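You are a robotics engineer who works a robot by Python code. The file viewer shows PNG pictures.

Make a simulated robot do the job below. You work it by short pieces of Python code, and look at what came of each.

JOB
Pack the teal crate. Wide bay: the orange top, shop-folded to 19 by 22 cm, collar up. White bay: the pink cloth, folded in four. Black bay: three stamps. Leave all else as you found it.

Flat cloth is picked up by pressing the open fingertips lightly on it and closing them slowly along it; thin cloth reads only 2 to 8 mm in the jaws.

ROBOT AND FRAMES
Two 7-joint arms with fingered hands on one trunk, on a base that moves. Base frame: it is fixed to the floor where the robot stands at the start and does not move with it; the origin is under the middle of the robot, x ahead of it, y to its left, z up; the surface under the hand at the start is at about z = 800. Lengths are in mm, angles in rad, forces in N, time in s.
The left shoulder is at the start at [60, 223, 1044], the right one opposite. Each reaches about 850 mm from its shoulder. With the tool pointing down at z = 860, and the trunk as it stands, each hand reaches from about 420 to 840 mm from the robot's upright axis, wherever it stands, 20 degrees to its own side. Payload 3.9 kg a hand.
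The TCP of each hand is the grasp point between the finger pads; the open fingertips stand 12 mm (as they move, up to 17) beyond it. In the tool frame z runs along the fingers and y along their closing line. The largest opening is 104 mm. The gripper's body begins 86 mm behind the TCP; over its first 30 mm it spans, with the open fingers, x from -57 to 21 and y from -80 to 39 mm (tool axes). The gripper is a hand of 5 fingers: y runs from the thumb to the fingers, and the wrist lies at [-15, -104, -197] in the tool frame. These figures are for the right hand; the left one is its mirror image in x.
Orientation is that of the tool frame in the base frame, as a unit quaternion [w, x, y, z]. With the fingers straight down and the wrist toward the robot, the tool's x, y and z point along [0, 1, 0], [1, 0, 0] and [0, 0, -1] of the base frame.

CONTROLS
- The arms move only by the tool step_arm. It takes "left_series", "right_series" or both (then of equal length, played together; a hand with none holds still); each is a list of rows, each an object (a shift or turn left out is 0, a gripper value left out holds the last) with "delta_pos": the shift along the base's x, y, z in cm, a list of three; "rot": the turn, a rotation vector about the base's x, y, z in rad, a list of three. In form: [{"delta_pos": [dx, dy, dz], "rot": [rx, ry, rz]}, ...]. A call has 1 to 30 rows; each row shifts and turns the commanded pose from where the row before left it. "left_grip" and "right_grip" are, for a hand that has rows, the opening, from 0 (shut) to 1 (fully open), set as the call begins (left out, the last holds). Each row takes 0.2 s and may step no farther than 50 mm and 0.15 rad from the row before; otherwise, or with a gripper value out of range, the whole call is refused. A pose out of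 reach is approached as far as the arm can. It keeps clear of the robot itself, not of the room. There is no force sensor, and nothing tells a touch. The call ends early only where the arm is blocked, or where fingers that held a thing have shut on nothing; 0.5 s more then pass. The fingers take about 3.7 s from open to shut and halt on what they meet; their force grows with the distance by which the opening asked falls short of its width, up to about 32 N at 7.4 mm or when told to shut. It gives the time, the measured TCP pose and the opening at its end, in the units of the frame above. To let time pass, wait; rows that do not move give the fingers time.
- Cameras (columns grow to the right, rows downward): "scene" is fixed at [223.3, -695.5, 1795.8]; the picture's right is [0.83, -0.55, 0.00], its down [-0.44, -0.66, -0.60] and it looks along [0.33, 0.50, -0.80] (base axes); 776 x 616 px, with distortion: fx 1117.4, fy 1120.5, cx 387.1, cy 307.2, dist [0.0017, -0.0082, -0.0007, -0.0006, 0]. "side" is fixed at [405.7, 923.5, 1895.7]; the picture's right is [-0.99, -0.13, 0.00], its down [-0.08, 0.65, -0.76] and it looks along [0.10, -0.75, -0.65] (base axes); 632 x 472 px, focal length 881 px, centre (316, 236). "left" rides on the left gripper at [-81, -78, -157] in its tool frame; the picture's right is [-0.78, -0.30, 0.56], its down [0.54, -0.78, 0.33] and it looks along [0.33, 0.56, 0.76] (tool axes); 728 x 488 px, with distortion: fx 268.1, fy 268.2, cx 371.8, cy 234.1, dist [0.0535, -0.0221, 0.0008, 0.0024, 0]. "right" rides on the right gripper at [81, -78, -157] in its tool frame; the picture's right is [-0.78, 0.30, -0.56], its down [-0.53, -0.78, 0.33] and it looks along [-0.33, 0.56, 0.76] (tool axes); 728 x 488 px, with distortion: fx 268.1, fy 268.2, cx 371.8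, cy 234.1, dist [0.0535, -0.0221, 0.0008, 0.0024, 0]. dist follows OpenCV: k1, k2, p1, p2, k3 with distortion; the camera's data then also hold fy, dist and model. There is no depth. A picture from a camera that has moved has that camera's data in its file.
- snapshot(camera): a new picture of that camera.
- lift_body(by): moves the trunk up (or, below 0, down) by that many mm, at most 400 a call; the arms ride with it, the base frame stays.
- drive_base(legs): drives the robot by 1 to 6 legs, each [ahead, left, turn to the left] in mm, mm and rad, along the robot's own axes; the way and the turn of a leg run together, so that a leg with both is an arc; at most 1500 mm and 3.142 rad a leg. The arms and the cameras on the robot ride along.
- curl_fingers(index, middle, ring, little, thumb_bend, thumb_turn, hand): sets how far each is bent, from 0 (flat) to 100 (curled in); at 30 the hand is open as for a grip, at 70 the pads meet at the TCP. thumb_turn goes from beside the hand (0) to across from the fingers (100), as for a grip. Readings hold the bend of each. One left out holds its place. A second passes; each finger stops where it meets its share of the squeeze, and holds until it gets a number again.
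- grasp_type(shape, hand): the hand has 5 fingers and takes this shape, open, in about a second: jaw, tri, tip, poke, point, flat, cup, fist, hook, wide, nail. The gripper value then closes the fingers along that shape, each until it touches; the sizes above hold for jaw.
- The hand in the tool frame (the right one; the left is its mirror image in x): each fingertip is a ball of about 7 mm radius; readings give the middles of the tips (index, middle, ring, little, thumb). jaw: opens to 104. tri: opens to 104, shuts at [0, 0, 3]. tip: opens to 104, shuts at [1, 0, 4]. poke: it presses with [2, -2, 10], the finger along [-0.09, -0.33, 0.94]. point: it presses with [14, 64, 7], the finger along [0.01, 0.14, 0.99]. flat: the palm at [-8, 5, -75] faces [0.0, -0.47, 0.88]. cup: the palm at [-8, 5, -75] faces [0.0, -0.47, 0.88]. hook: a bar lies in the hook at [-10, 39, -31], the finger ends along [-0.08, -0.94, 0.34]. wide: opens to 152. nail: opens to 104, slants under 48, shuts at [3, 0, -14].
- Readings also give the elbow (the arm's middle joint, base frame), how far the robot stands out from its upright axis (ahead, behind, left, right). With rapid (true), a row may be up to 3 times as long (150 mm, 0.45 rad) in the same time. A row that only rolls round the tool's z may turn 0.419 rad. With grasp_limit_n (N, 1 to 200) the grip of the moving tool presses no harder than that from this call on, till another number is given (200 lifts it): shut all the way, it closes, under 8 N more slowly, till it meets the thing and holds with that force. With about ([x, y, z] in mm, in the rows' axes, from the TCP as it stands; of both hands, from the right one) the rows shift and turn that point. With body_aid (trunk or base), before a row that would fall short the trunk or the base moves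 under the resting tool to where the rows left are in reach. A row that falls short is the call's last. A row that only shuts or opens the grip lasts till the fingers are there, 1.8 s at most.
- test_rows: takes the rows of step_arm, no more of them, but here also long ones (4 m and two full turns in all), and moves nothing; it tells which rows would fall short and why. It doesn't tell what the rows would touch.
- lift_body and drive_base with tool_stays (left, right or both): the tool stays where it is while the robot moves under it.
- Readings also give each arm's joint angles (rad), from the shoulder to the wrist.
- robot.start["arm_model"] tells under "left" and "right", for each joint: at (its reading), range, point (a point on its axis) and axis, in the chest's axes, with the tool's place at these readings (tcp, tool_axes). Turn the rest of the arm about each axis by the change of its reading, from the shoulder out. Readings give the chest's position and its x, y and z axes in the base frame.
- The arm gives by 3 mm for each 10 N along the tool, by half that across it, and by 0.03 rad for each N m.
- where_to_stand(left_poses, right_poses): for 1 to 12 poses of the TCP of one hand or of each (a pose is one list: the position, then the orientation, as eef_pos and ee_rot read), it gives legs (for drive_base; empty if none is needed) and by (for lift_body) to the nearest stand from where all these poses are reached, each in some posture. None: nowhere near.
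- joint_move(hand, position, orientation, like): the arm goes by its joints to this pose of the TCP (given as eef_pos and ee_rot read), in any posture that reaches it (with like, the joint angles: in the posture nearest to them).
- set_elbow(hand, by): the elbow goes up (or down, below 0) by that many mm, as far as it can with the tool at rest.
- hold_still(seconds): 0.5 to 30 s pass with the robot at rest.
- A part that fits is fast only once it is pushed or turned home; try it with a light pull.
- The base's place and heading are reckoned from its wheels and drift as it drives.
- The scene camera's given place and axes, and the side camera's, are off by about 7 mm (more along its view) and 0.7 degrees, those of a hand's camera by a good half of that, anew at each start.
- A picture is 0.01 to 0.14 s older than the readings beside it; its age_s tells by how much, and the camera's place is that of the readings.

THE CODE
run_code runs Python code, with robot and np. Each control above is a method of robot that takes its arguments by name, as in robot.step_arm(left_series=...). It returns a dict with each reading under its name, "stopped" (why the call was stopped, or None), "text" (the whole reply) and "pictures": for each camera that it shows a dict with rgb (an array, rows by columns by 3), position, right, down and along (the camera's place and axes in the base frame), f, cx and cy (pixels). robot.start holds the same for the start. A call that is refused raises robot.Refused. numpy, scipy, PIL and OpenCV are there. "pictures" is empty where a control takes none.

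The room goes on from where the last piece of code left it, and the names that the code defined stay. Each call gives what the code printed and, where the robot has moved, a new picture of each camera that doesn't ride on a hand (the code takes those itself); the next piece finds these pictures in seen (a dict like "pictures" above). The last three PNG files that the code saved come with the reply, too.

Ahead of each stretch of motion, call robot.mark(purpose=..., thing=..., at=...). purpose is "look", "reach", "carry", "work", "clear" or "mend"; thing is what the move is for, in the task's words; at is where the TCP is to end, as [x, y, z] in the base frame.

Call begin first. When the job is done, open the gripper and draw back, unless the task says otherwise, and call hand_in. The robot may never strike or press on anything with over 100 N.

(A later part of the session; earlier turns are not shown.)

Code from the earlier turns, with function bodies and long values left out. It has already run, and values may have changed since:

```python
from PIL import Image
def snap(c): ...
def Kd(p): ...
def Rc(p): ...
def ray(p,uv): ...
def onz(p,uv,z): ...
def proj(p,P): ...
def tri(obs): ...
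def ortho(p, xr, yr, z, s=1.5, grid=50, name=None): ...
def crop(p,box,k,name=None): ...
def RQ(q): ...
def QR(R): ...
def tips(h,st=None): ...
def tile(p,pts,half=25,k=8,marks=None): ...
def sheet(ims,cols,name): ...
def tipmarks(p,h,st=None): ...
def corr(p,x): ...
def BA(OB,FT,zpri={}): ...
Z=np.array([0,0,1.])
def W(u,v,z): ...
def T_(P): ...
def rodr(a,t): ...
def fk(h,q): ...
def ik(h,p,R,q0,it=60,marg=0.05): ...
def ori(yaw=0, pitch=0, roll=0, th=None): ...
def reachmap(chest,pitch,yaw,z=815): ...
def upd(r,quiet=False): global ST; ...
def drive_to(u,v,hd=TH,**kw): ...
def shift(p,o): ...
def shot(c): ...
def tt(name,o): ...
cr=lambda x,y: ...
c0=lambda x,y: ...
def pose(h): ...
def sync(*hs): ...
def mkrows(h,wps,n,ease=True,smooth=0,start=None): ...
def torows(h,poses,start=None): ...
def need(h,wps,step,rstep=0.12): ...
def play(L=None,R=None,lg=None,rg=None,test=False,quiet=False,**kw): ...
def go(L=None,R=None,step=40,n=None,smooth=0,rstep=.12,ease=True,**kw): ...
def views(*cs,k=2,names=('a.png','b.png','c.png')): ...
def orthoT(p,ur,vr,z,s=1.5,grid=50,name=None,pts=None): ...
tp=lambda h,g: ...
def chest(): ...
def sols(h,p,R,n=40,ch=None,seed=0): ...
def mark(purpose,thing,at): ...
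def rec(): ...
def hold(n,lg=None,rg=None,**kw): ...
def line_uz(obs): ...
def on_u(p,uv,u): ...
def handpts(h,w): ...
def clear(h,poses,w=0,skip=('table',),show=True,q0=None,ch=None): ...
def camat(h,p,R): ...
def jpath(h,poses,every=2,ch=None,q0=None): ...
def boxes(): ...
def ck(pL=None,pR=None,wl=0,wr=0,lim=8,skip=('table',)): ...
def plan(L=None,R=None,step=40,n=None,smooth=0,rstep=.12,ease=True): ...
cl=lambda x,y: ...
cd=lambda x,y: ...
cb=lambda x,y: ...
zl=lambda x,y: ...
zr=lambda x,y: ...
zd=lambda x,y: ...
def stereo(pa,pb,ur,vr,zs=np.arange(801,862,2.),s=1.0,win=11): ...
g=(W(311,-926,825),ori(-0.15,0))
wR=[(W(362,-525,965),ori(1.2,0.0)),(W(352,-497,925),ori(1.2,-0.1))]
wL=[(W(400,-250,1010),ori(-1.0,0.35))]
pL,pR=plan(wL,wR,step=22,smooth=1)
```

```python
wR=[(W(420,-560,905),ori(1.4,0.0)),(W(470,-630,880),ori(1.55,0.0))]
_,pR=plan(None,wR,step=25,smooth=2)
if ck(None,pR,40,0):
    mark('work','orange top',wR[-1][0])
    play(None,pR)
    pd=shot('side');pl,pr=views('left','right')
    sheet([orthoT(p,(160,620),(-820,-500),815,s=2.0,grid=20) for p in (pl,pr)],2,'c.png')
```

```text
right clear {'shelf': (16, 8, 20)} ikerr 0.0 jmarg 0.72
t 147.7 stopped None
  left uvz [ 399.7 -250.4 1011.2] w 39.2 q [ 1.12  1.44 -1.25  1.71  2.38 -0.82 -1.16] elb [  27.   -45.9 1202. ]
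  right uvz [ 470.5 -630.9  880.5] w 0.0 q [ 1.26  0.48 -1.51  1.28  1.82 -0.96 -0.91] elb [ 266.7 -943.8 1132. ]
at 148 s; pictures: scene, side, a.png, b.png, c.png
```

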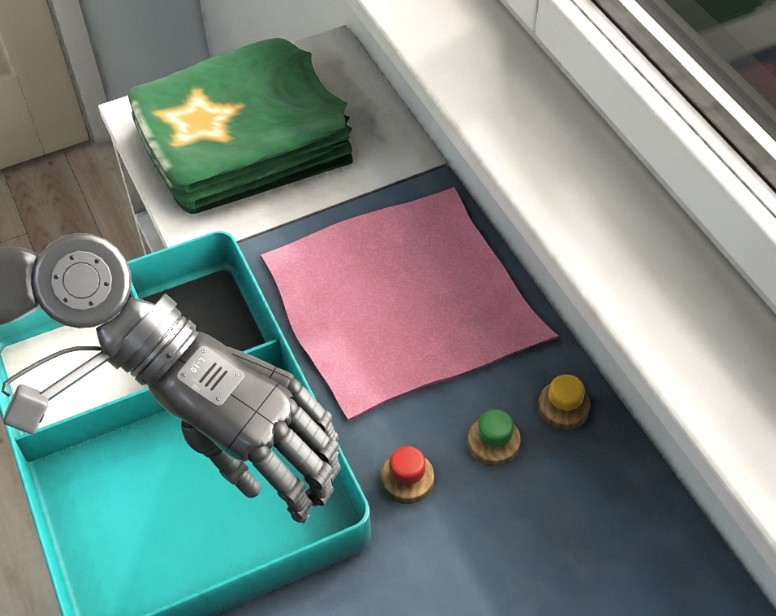

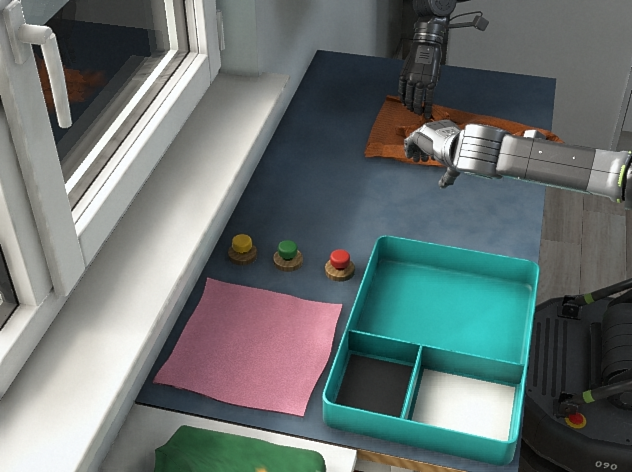

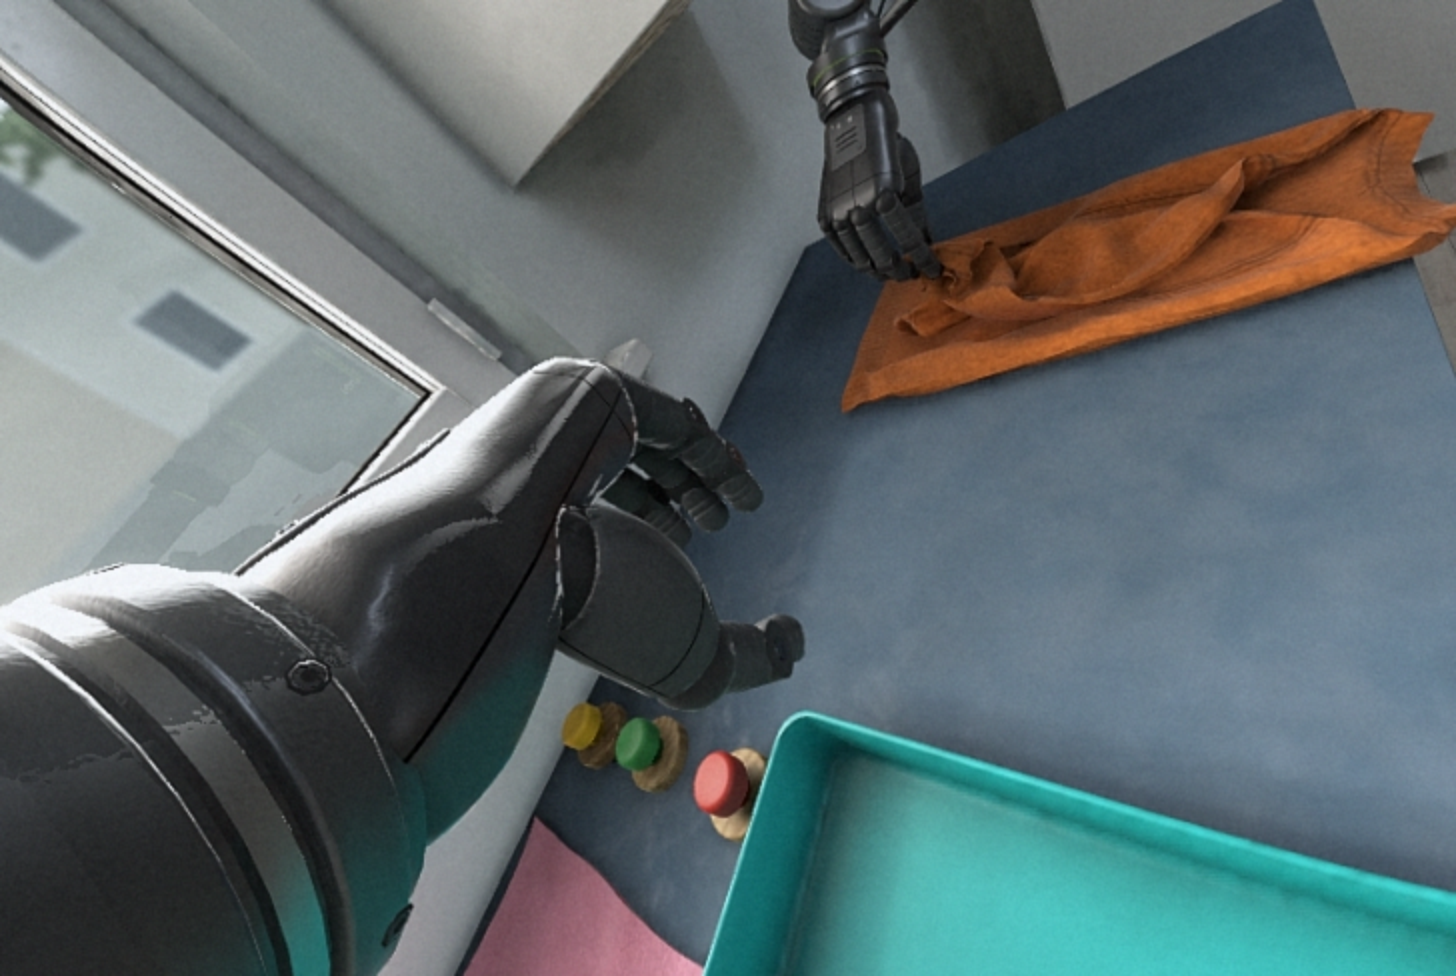

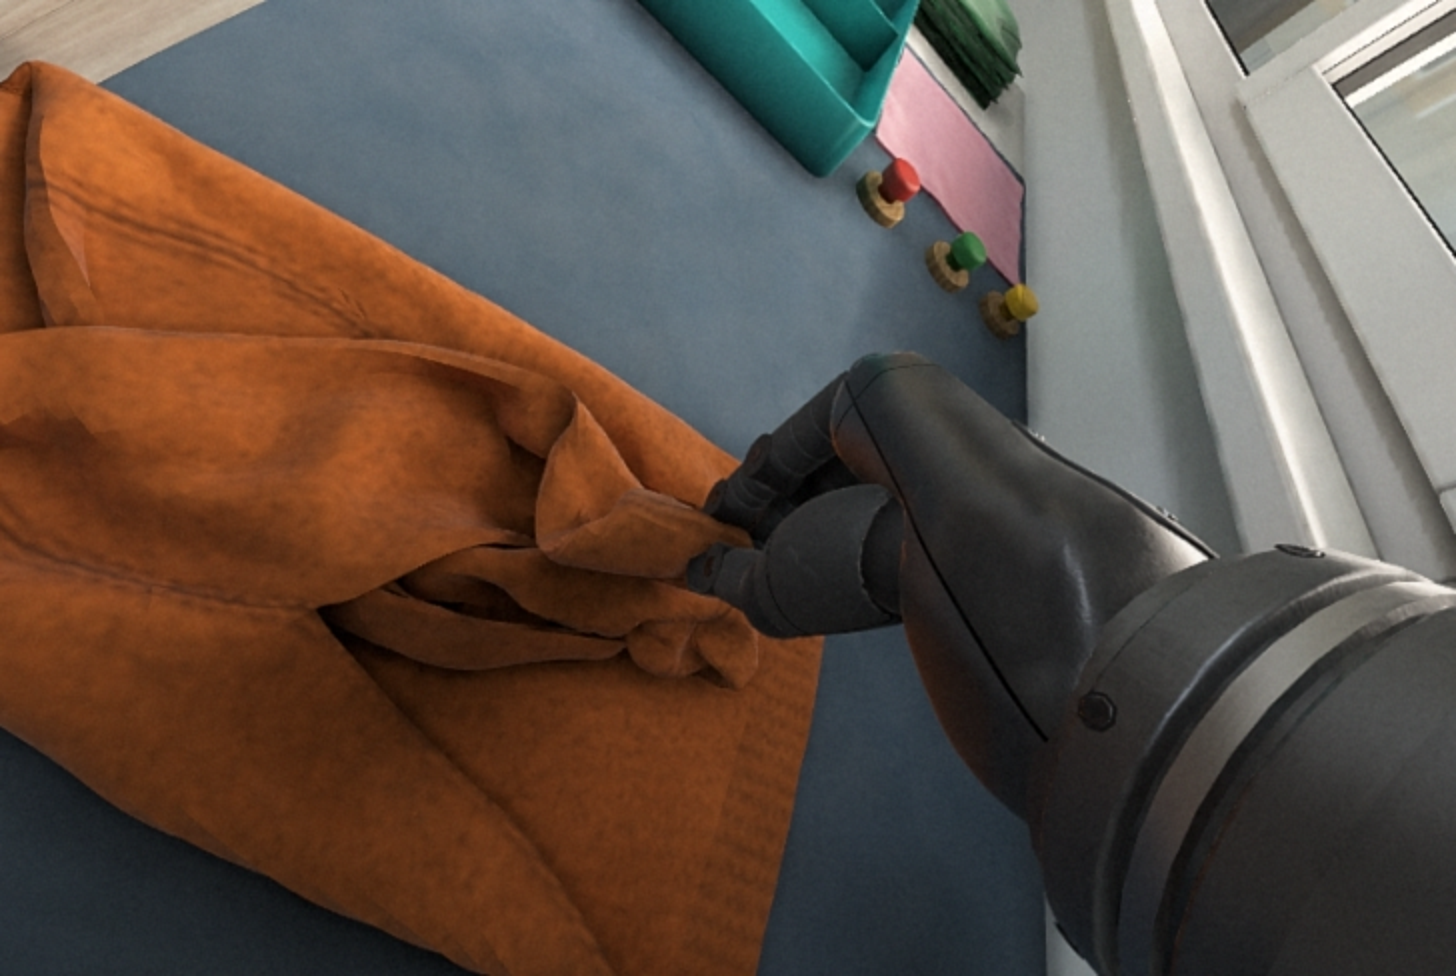

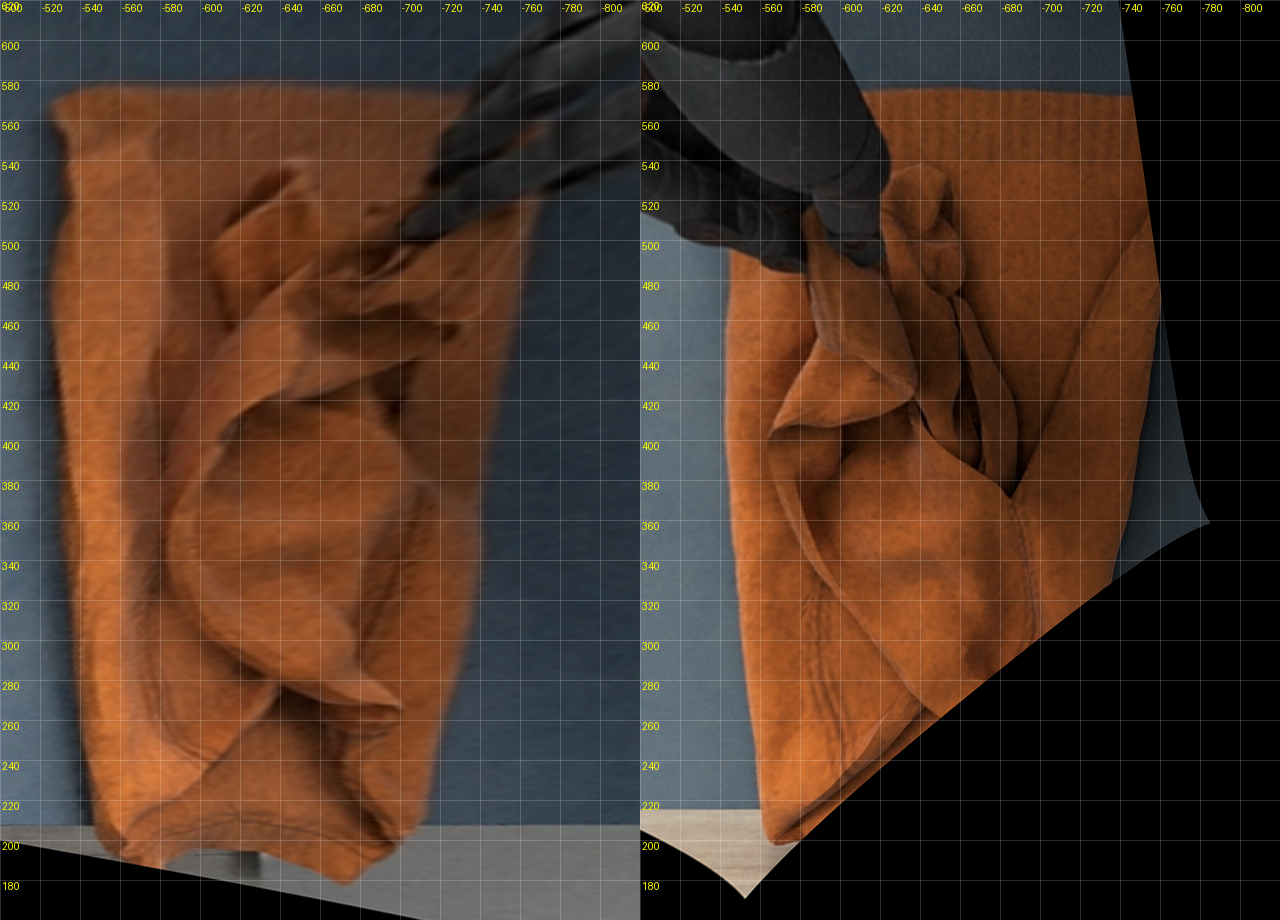

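```python
wR=[(W(497,-612,858),ori(1.5,0.0,-0.1)),(W(522,-600,834),ori(1.45,0.0,-0.1))]
print('wrist',T_(wR[-1][0]+wR[-1][1].apply([-15,-104,-197])))
_,pR=plan(None,wR,step=20,smooth=1)
if ck(None,pR,40,0):
    mark('work','orange top',wR[-1][0])
    play(None,pR)
    pd=shot('side');pl,pr=views('left','right')
    sheet([orthoT(p,(160,620),(-820,-500),815,s=2.0,grid=20) for p in (pl,pr)],2,'c.png')
```

```text
wrist [ 504.8 -702.7 1031.5]
right clear {'shelf': (21, 0, 20)} ikerr 0.5 jmarg 0.71
t 149.5 stopped None
  left uvz [ 399.6 -250.3 1011.3] w 39.2 q [ 1.12  1.44 -1.25  1.72  2.38 -0.82 -1.16] elb [  27.   -45.9 1202. ]
  right uvz [ 522.  -601.5  834.6] w 0.0 q [ 1.2   0.31 -1.5   1.02  1.74 -0.83 -0.96] elb [ 276.1 -891.2 1107. ]
at 150 s; pictures: scene, side, a.png, b.png, c.png
```

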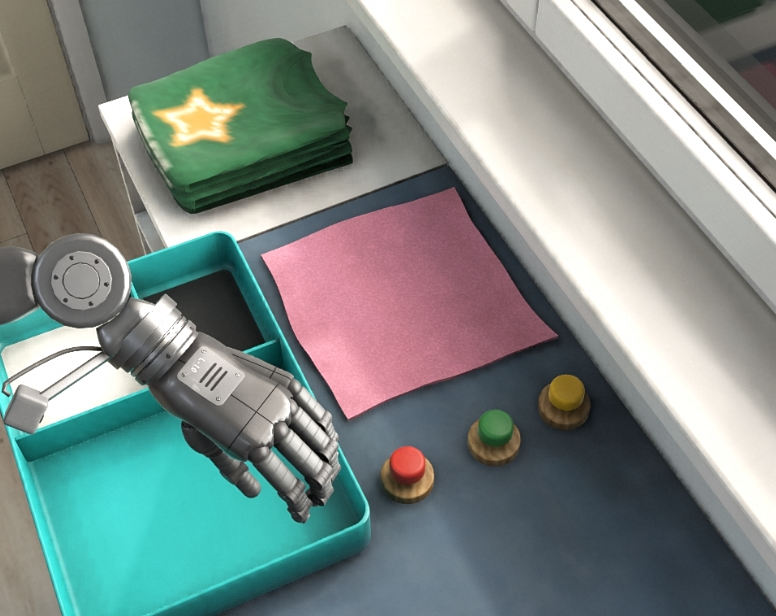

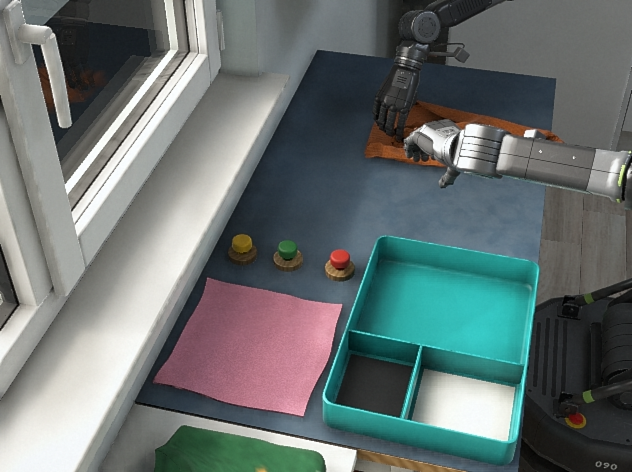

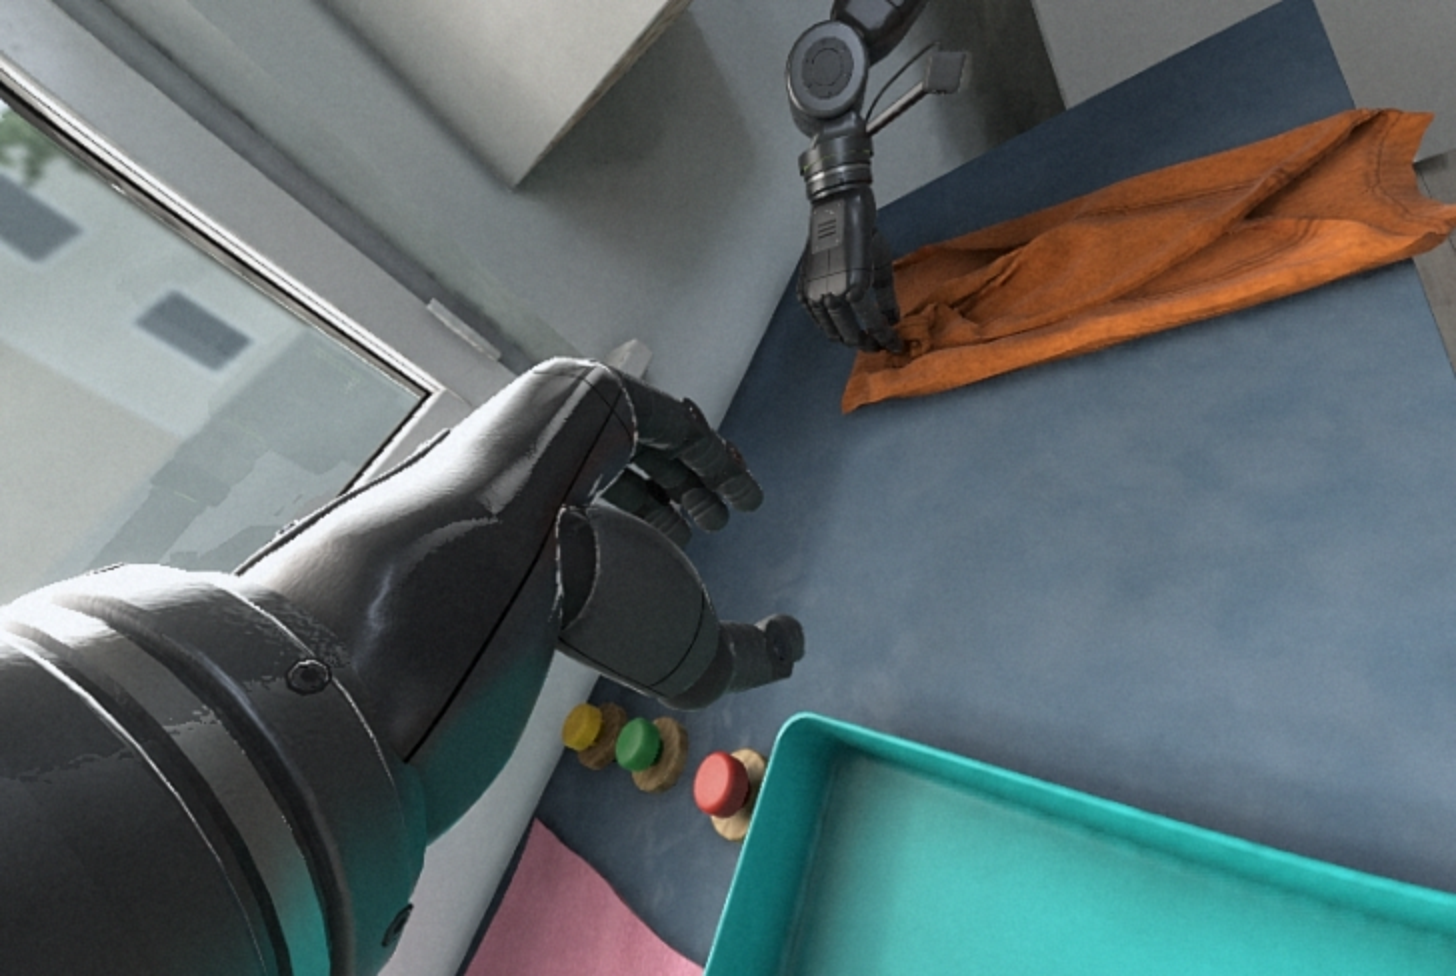

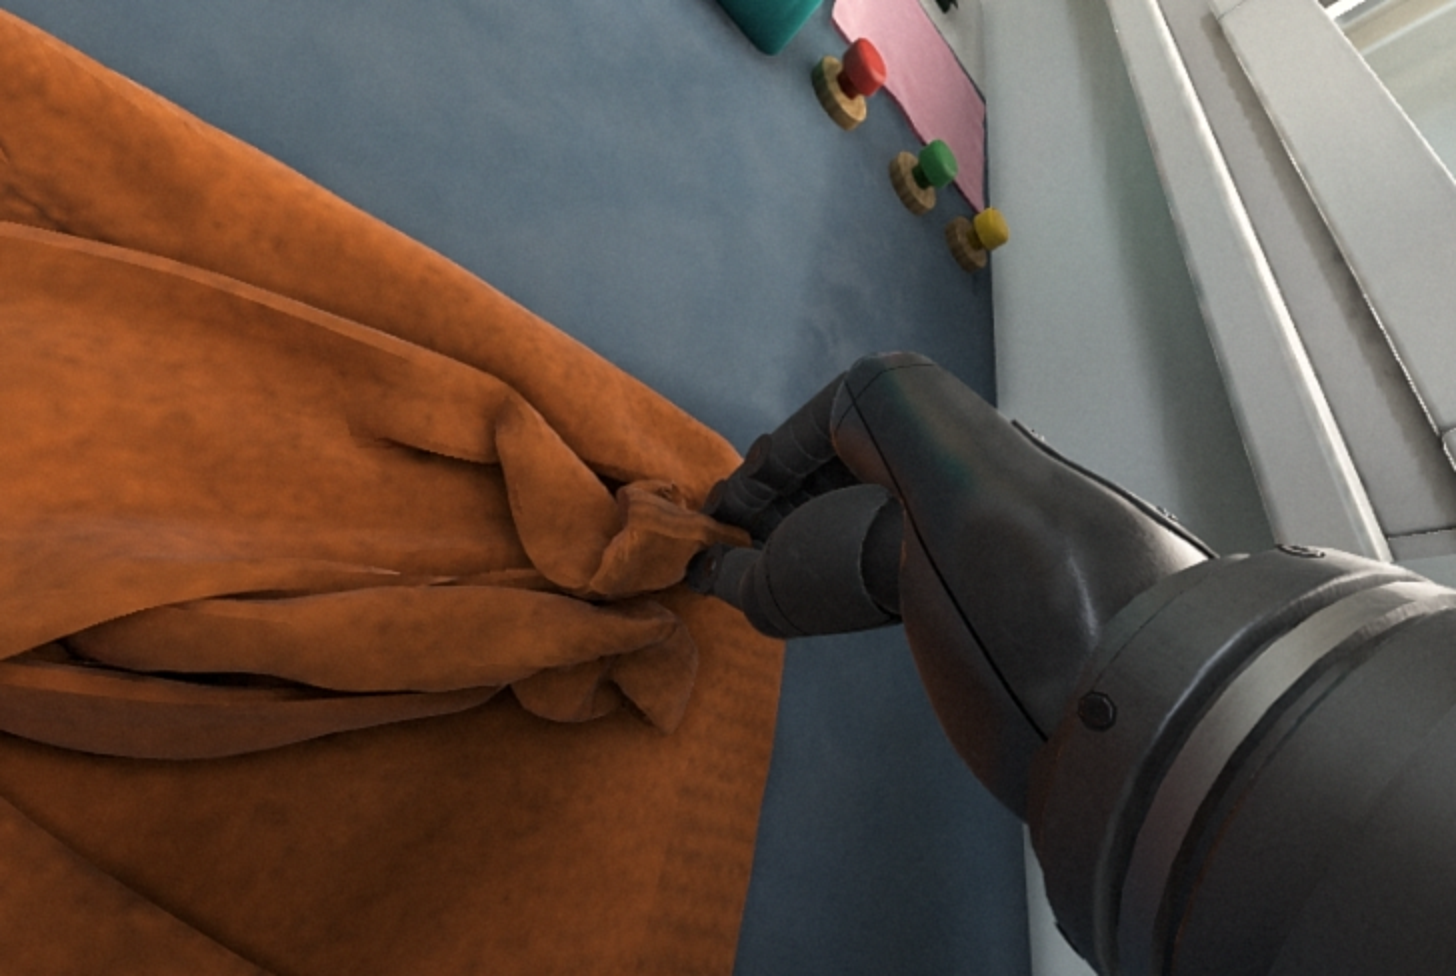

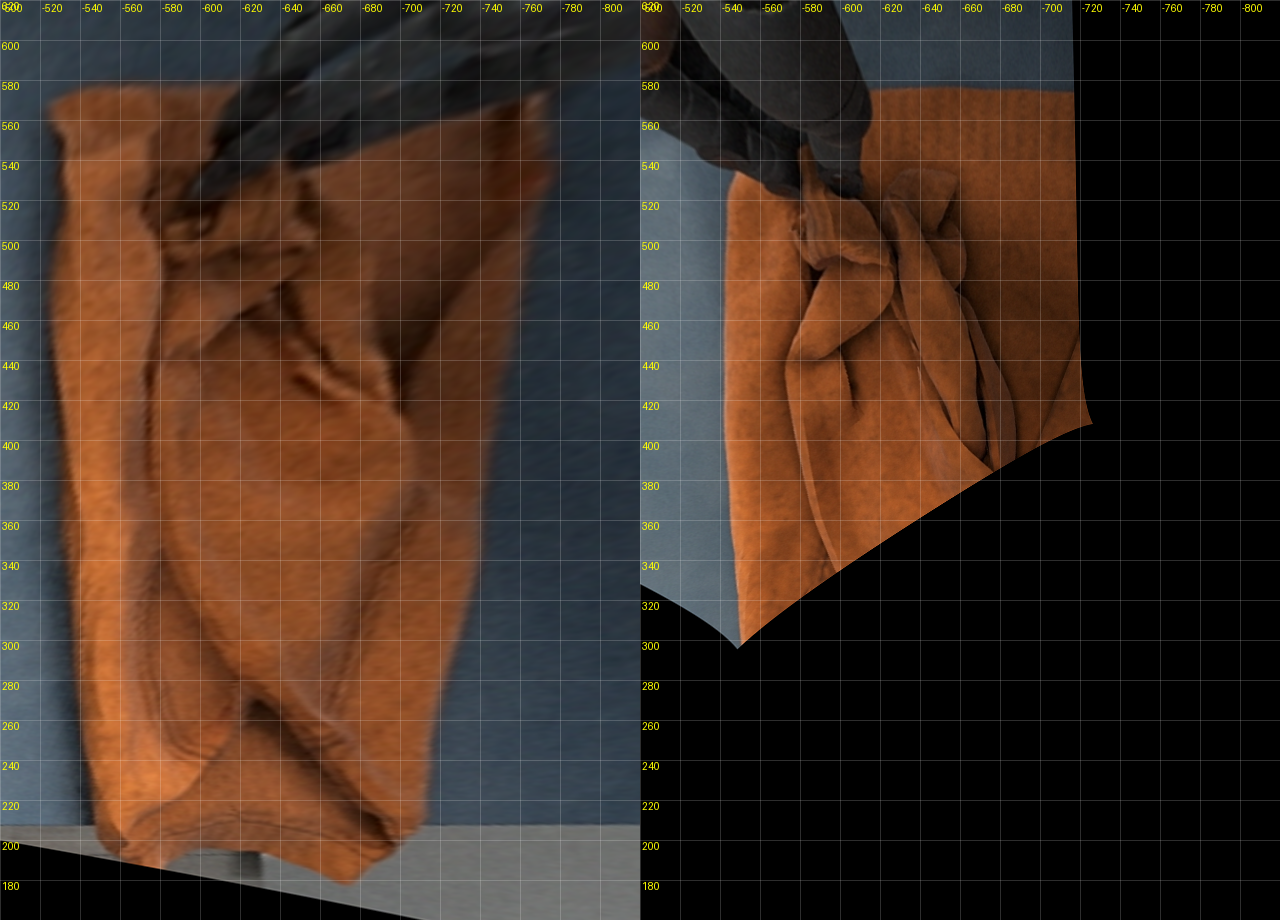

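```python
ps=shot('scene');pd=shot('side');pl=shot('left');pr=shot('right')
a=orthoT(ps,(130,680),(-860,-440),810,s=1.8)
b=orthoT(pd,(130,680),(-860,-440),810,s=1.8)
sheet([a,b],2,'a.png')
sheet([Image.fromarray(pl['rgb']),Image.fromarray(pr['rgb'])],2,'b.png')
sheet([Image.fromarray(ps['rgb']),Image.fromarray(pd['rgb'])],2,'c.png')
hold
```

```text
at 150 s; pictures: a.png, b.png, c.png
```

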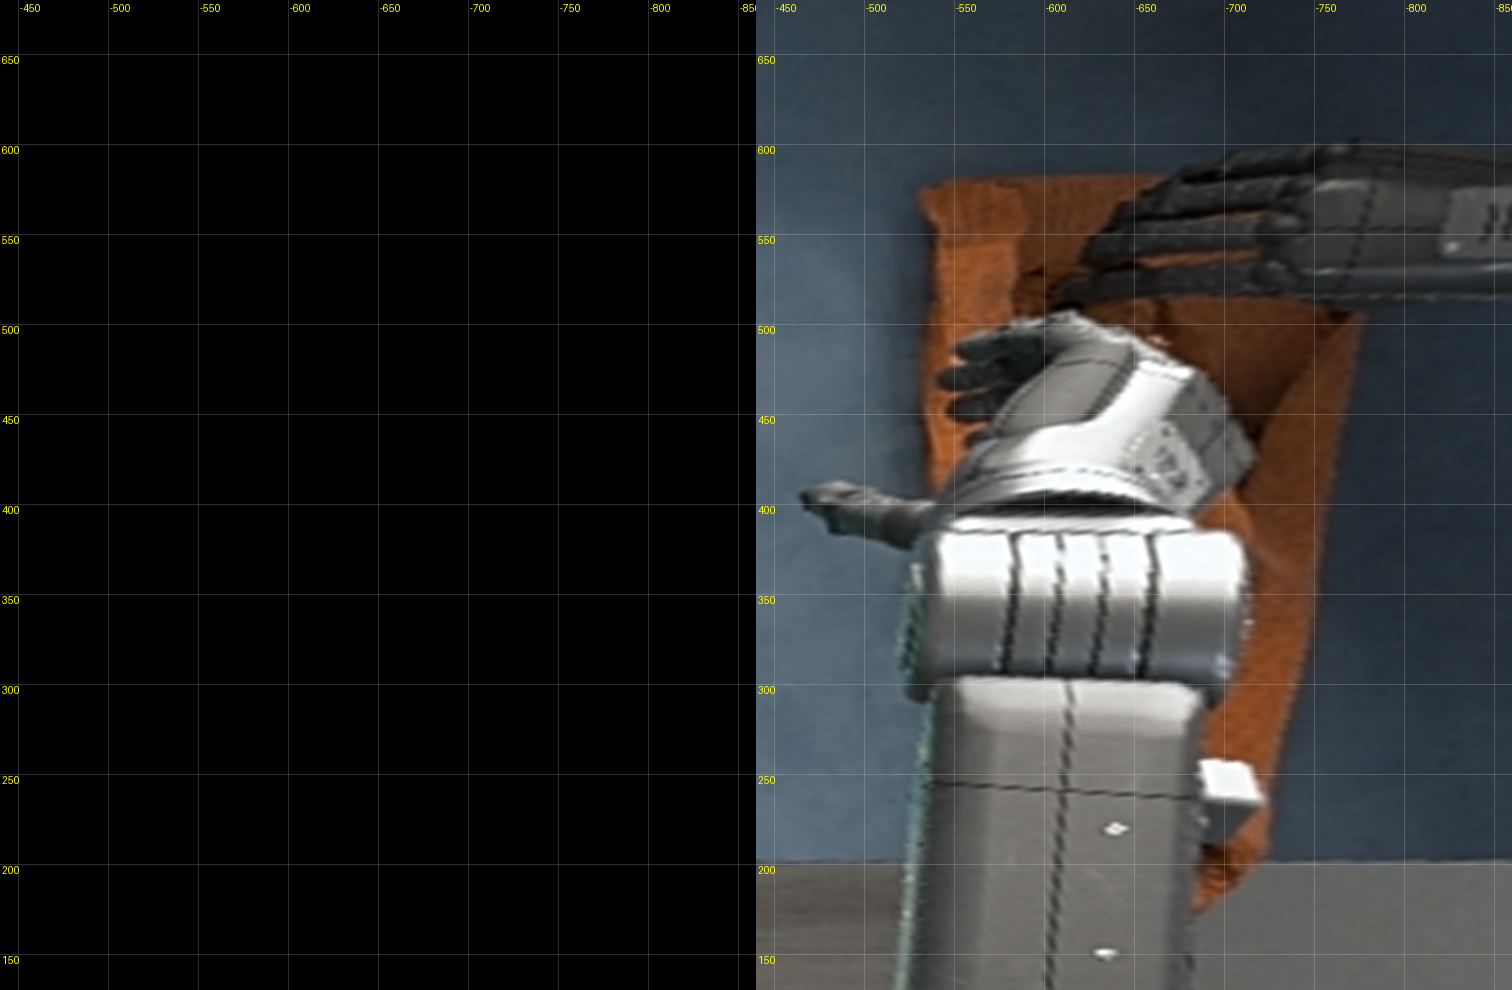

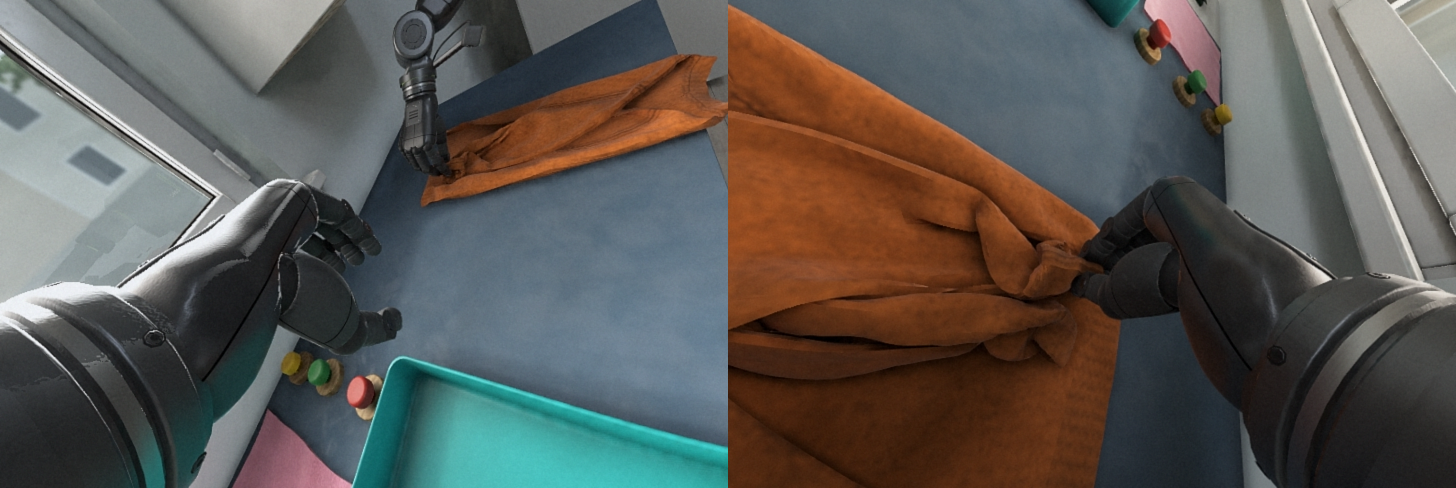

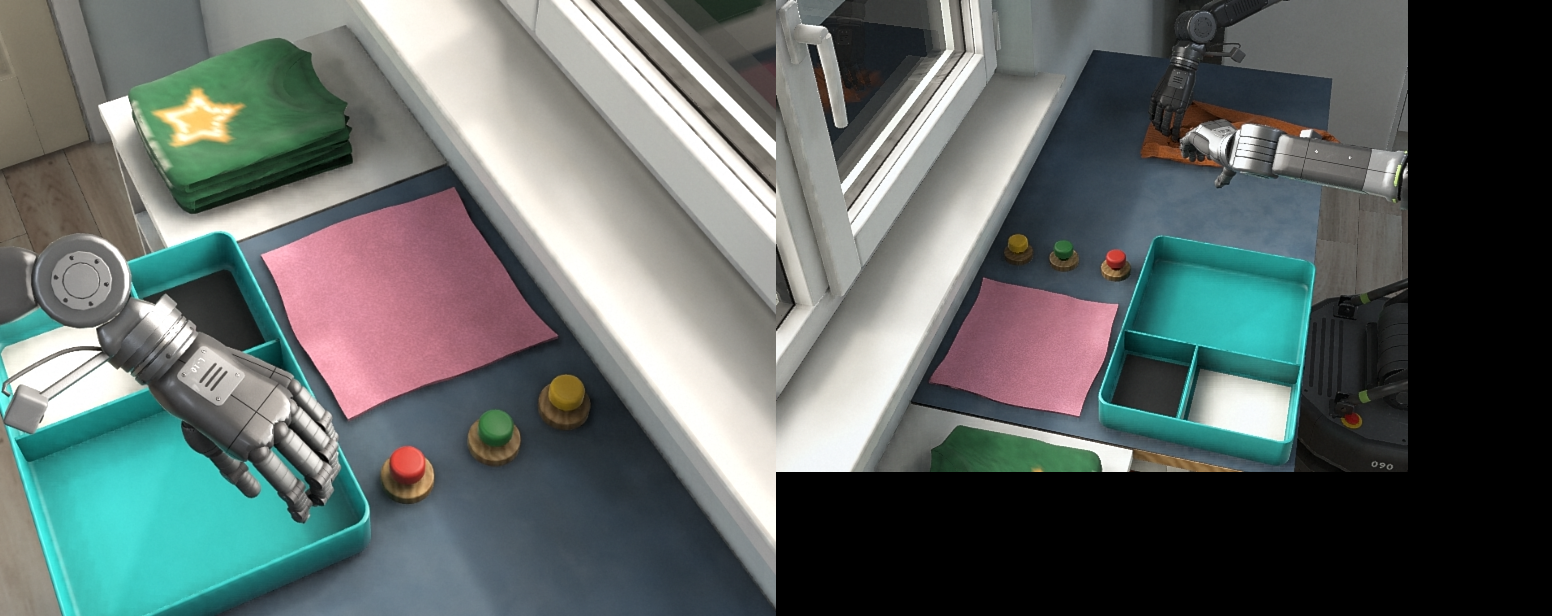

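```python
mark('clear','orange top (right cuff)',W(545,-745,865))
pL,pR=plan(None,[(W(524,-603,862),ori(1.45,0,-0.1)),(W(535,-670,868),ori(1.42,0,-0.05)),(W(545,-745,865),ori(1.4,0,0))],step=30,smooth=1)
print(ck(pL,pR,0,35),len(pR))
```

```text
right clear {'shelf': (22, 3, 20)} ikerr 0.5 jmarg 0.73
True 7
at 150 s; pictures: scene, side
```

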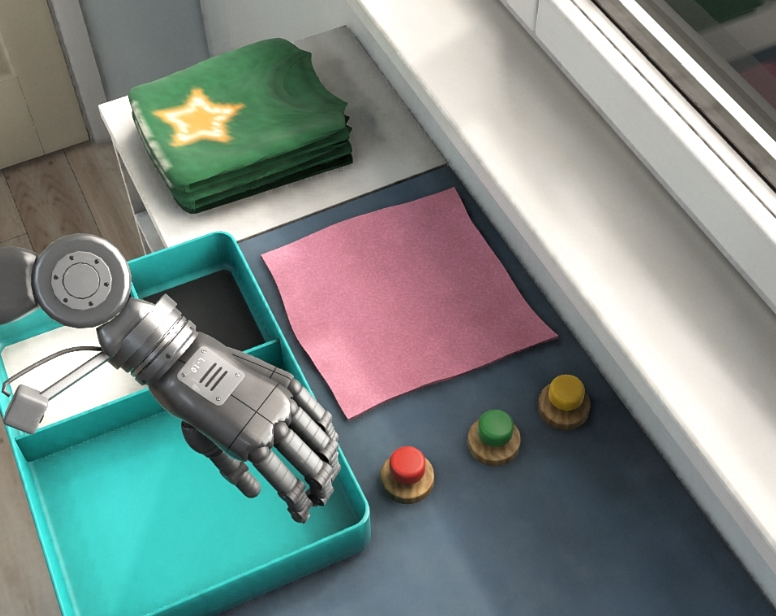

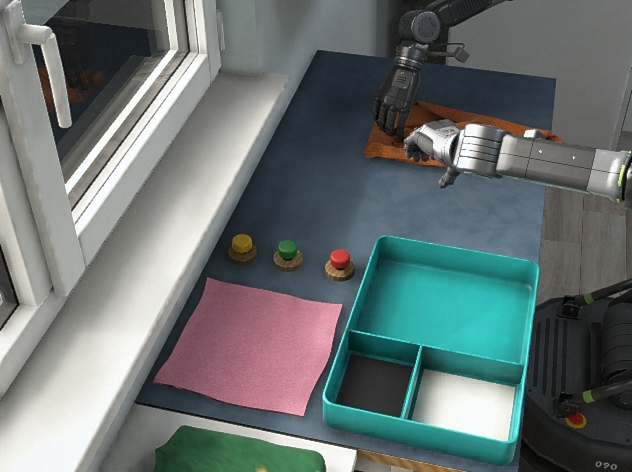

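```python
hold(1,rg=0.3)
play(pL,pR)
pr,pd=views('right','side')
orthoT(pr,(380,660),(-860,-500),812,s=3,name='c.png');None
```

```text
t 150.8 stopped None
  left uvz [ 399.6 -250.4 1011.2] w 39.2 q [ 1.12  1.43 -1.25  1.72  2.38 -0.82 -1.16] elb [  27.   -45.9 1202. ]
  right uvz [ 522.1 -601.5  834.2] w 32.2 q [ 1.2   0.31 -1.5   1.02  1.74 -0.83 -0.96] elb [ 276.1 -891.2 1107. ]
t 152.5 stopped None
  left uvz [ 399.5 -250.5 1011.4] w 39.2 q [ 1.12  1.44 -1.25  1.71  2.38 -0.82 -1.16] elb [  26.   -46.1 1202. ]
  right uvz [ 545.3 -746.4  865.7] w 31.1 q [ 1.24  0.51 -1.42  0.9   1.96 -1.07 -1.21] elb [ 261.8 -952.5 1128. ]
at 153 s; pictures: scene, side, a.png, b.png, c.png
```

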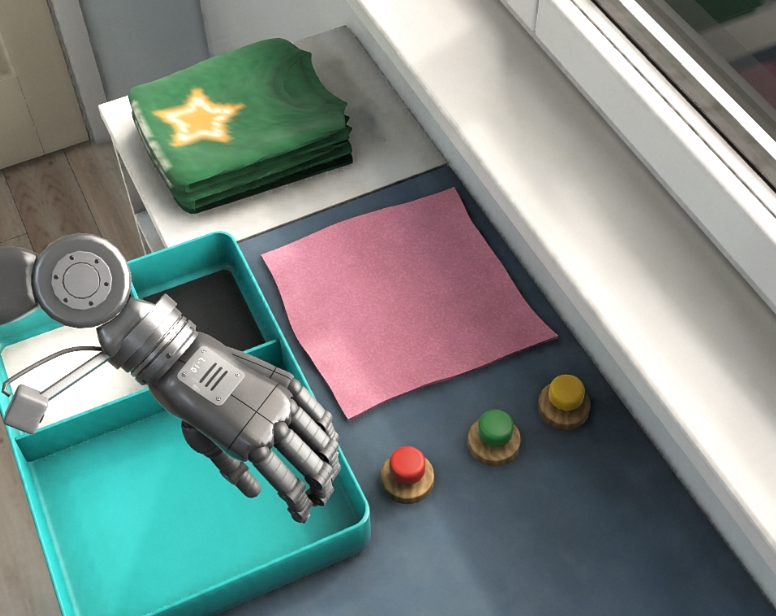

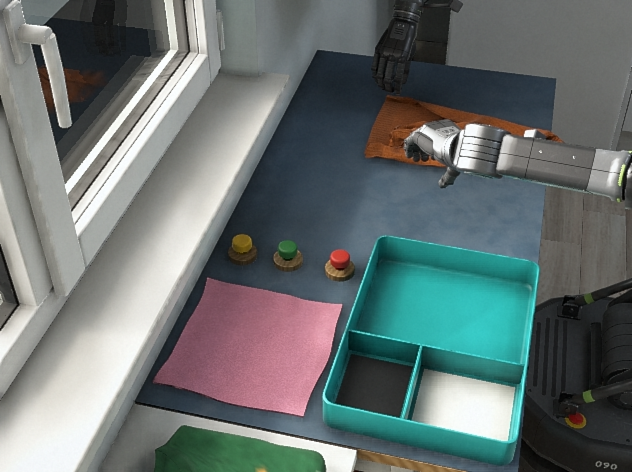

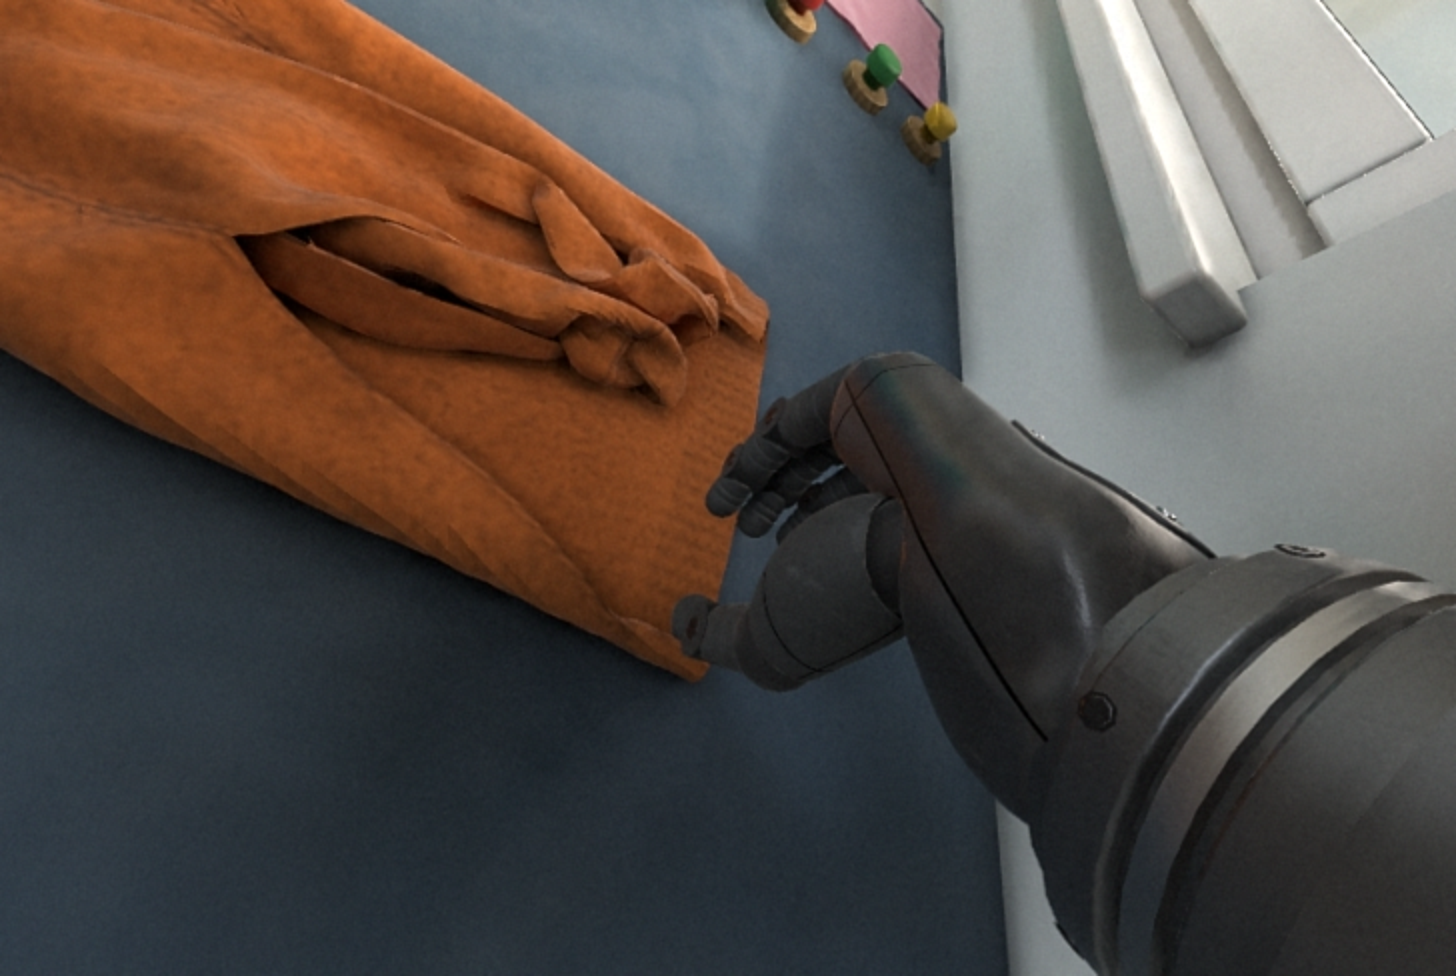

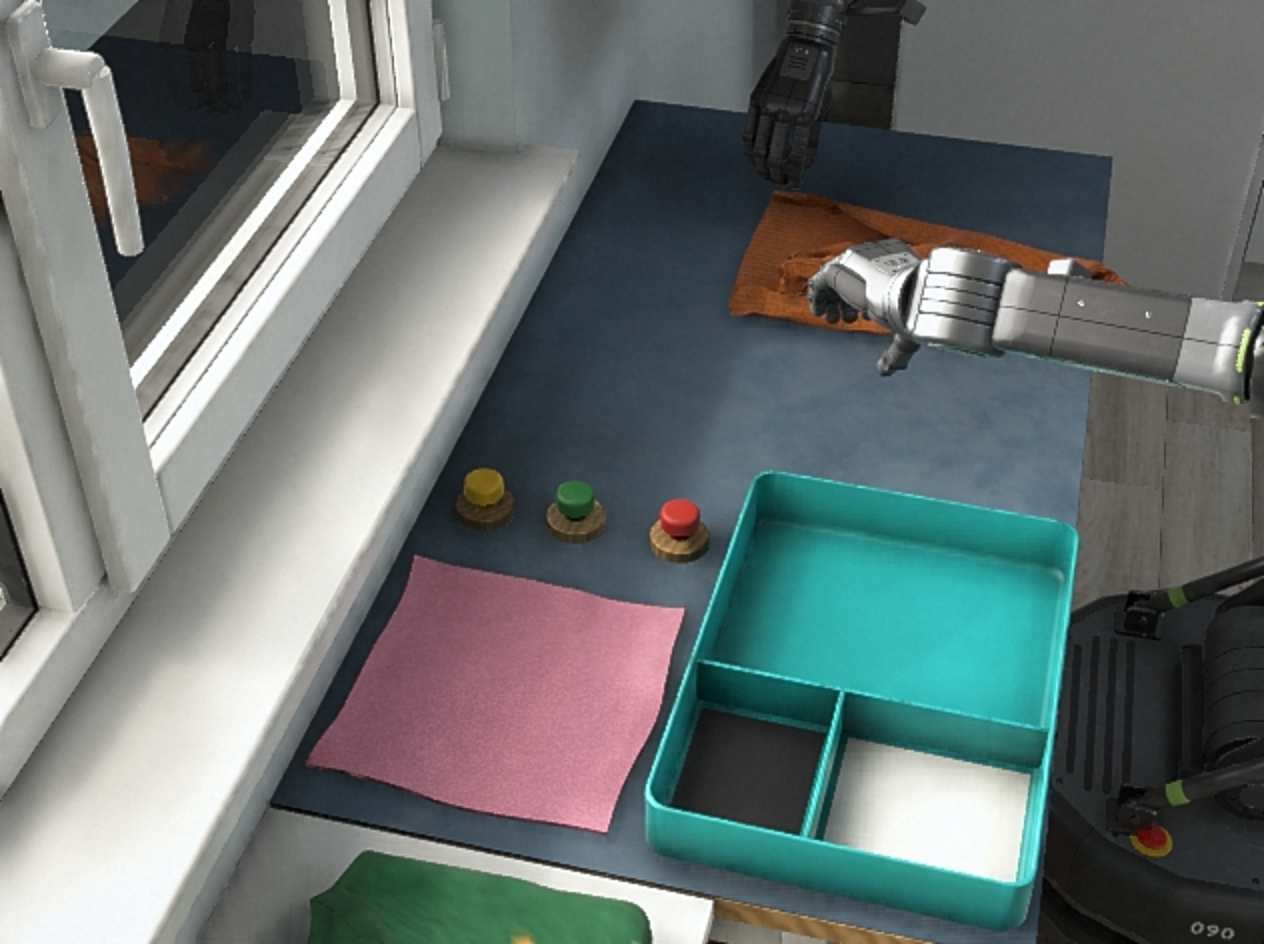

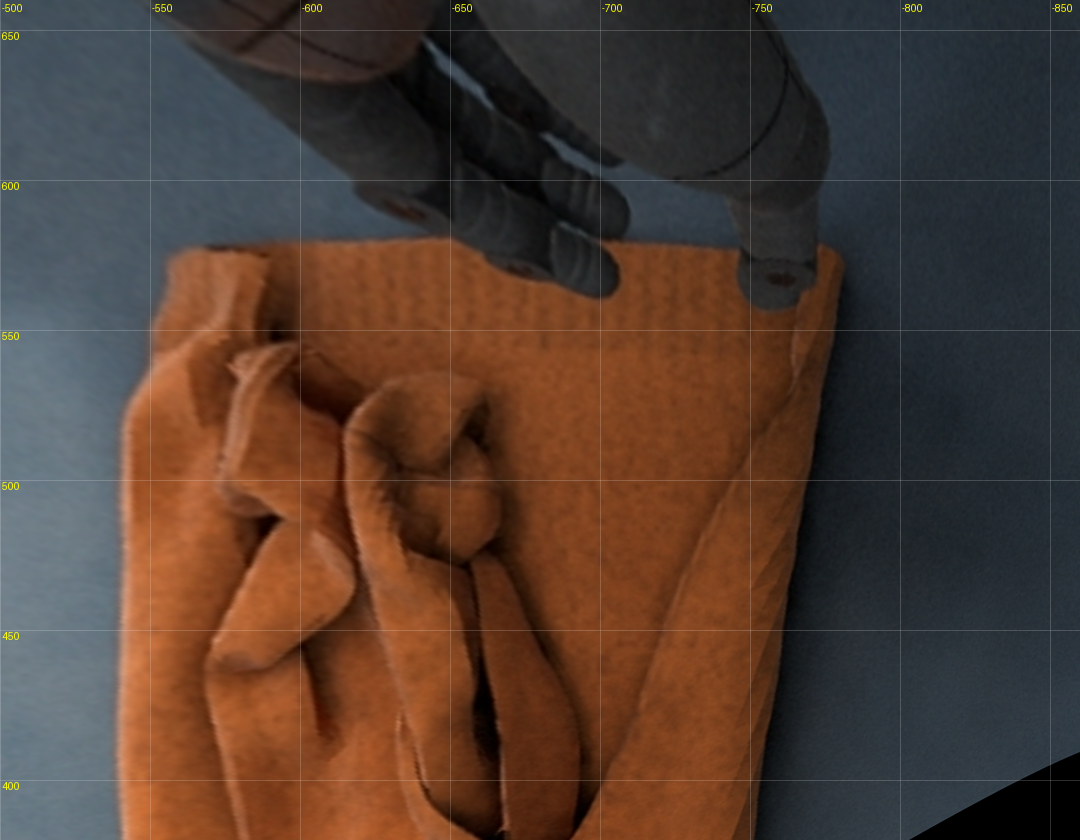

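```python
mark('reach','orange top (right hem corner)',W(540,-775,814))
pL,pR=plan(None,[(W(541,-772,845),ori(1.42,0,0)),(W(540,-775,814),ori(1.45,0,0))],step=22,smooth=1)
if ck(pL,pR,0,35):
    play(pL,pR)
    hold(2,rg=0);rec()
    pr,=views('right')
```

```text
right clear {'shelf': (33, 0, 20)} ikerr 0.5 jmarg 0.67
t 153.9 stopped None
  left uvz [ 399.5 -250.5 1011.4] w 39.2 q [ 1.12  1.44 -1.25  1.71  2.38 -0.82 -1.16] elb [  26.   -46.1 1202. ]
  right uvz [ 540.2 -776.1  814.5] w 31.1 q [ 1.15  0.46 -1.36  0.71  1.98 -1.12 -1.44] elb [ 257.9 -937.9 1103. ]
t 156.4 stopped None
  left uvz [ 399.7 -250.4 1011.2] w 39.2 q [ 1.12  1.43 -1.25  1.71  2.38 -0.82 -1.16] elb [  27.   -45.9 1202. ]
  right uvz [ 540.1 -776.2  814.9] w 0.0 q [ 1.15  0.46 -1.37  0.71  1.98 -1.12 -1.44] elb [ 257.9 -937.9 1103. ]
left 39.2 [54.0, 54.0, 54.0, 54.0, 55.0, 100.0] [[-5.8, 26.6, 4.5], [10.3, 27.0, 3.2], [28.3, 27.4, 0.0], [43.6, 30.2, -12.1], [-0.1, -28.0, 2.3]]
right 0.0 [68.0, 70.0, 72.0, 72.0, 70.0, 100.0] [[6.5, 5.9, 5.5], [-12.9, 2.9, 5.0], [-28.3, -0.1, 0.6], [-42.8, 1.3, -12.6], [-1.2, -1.2, 2.4]]
at 157 s; pictures: scene, side, a.png
```

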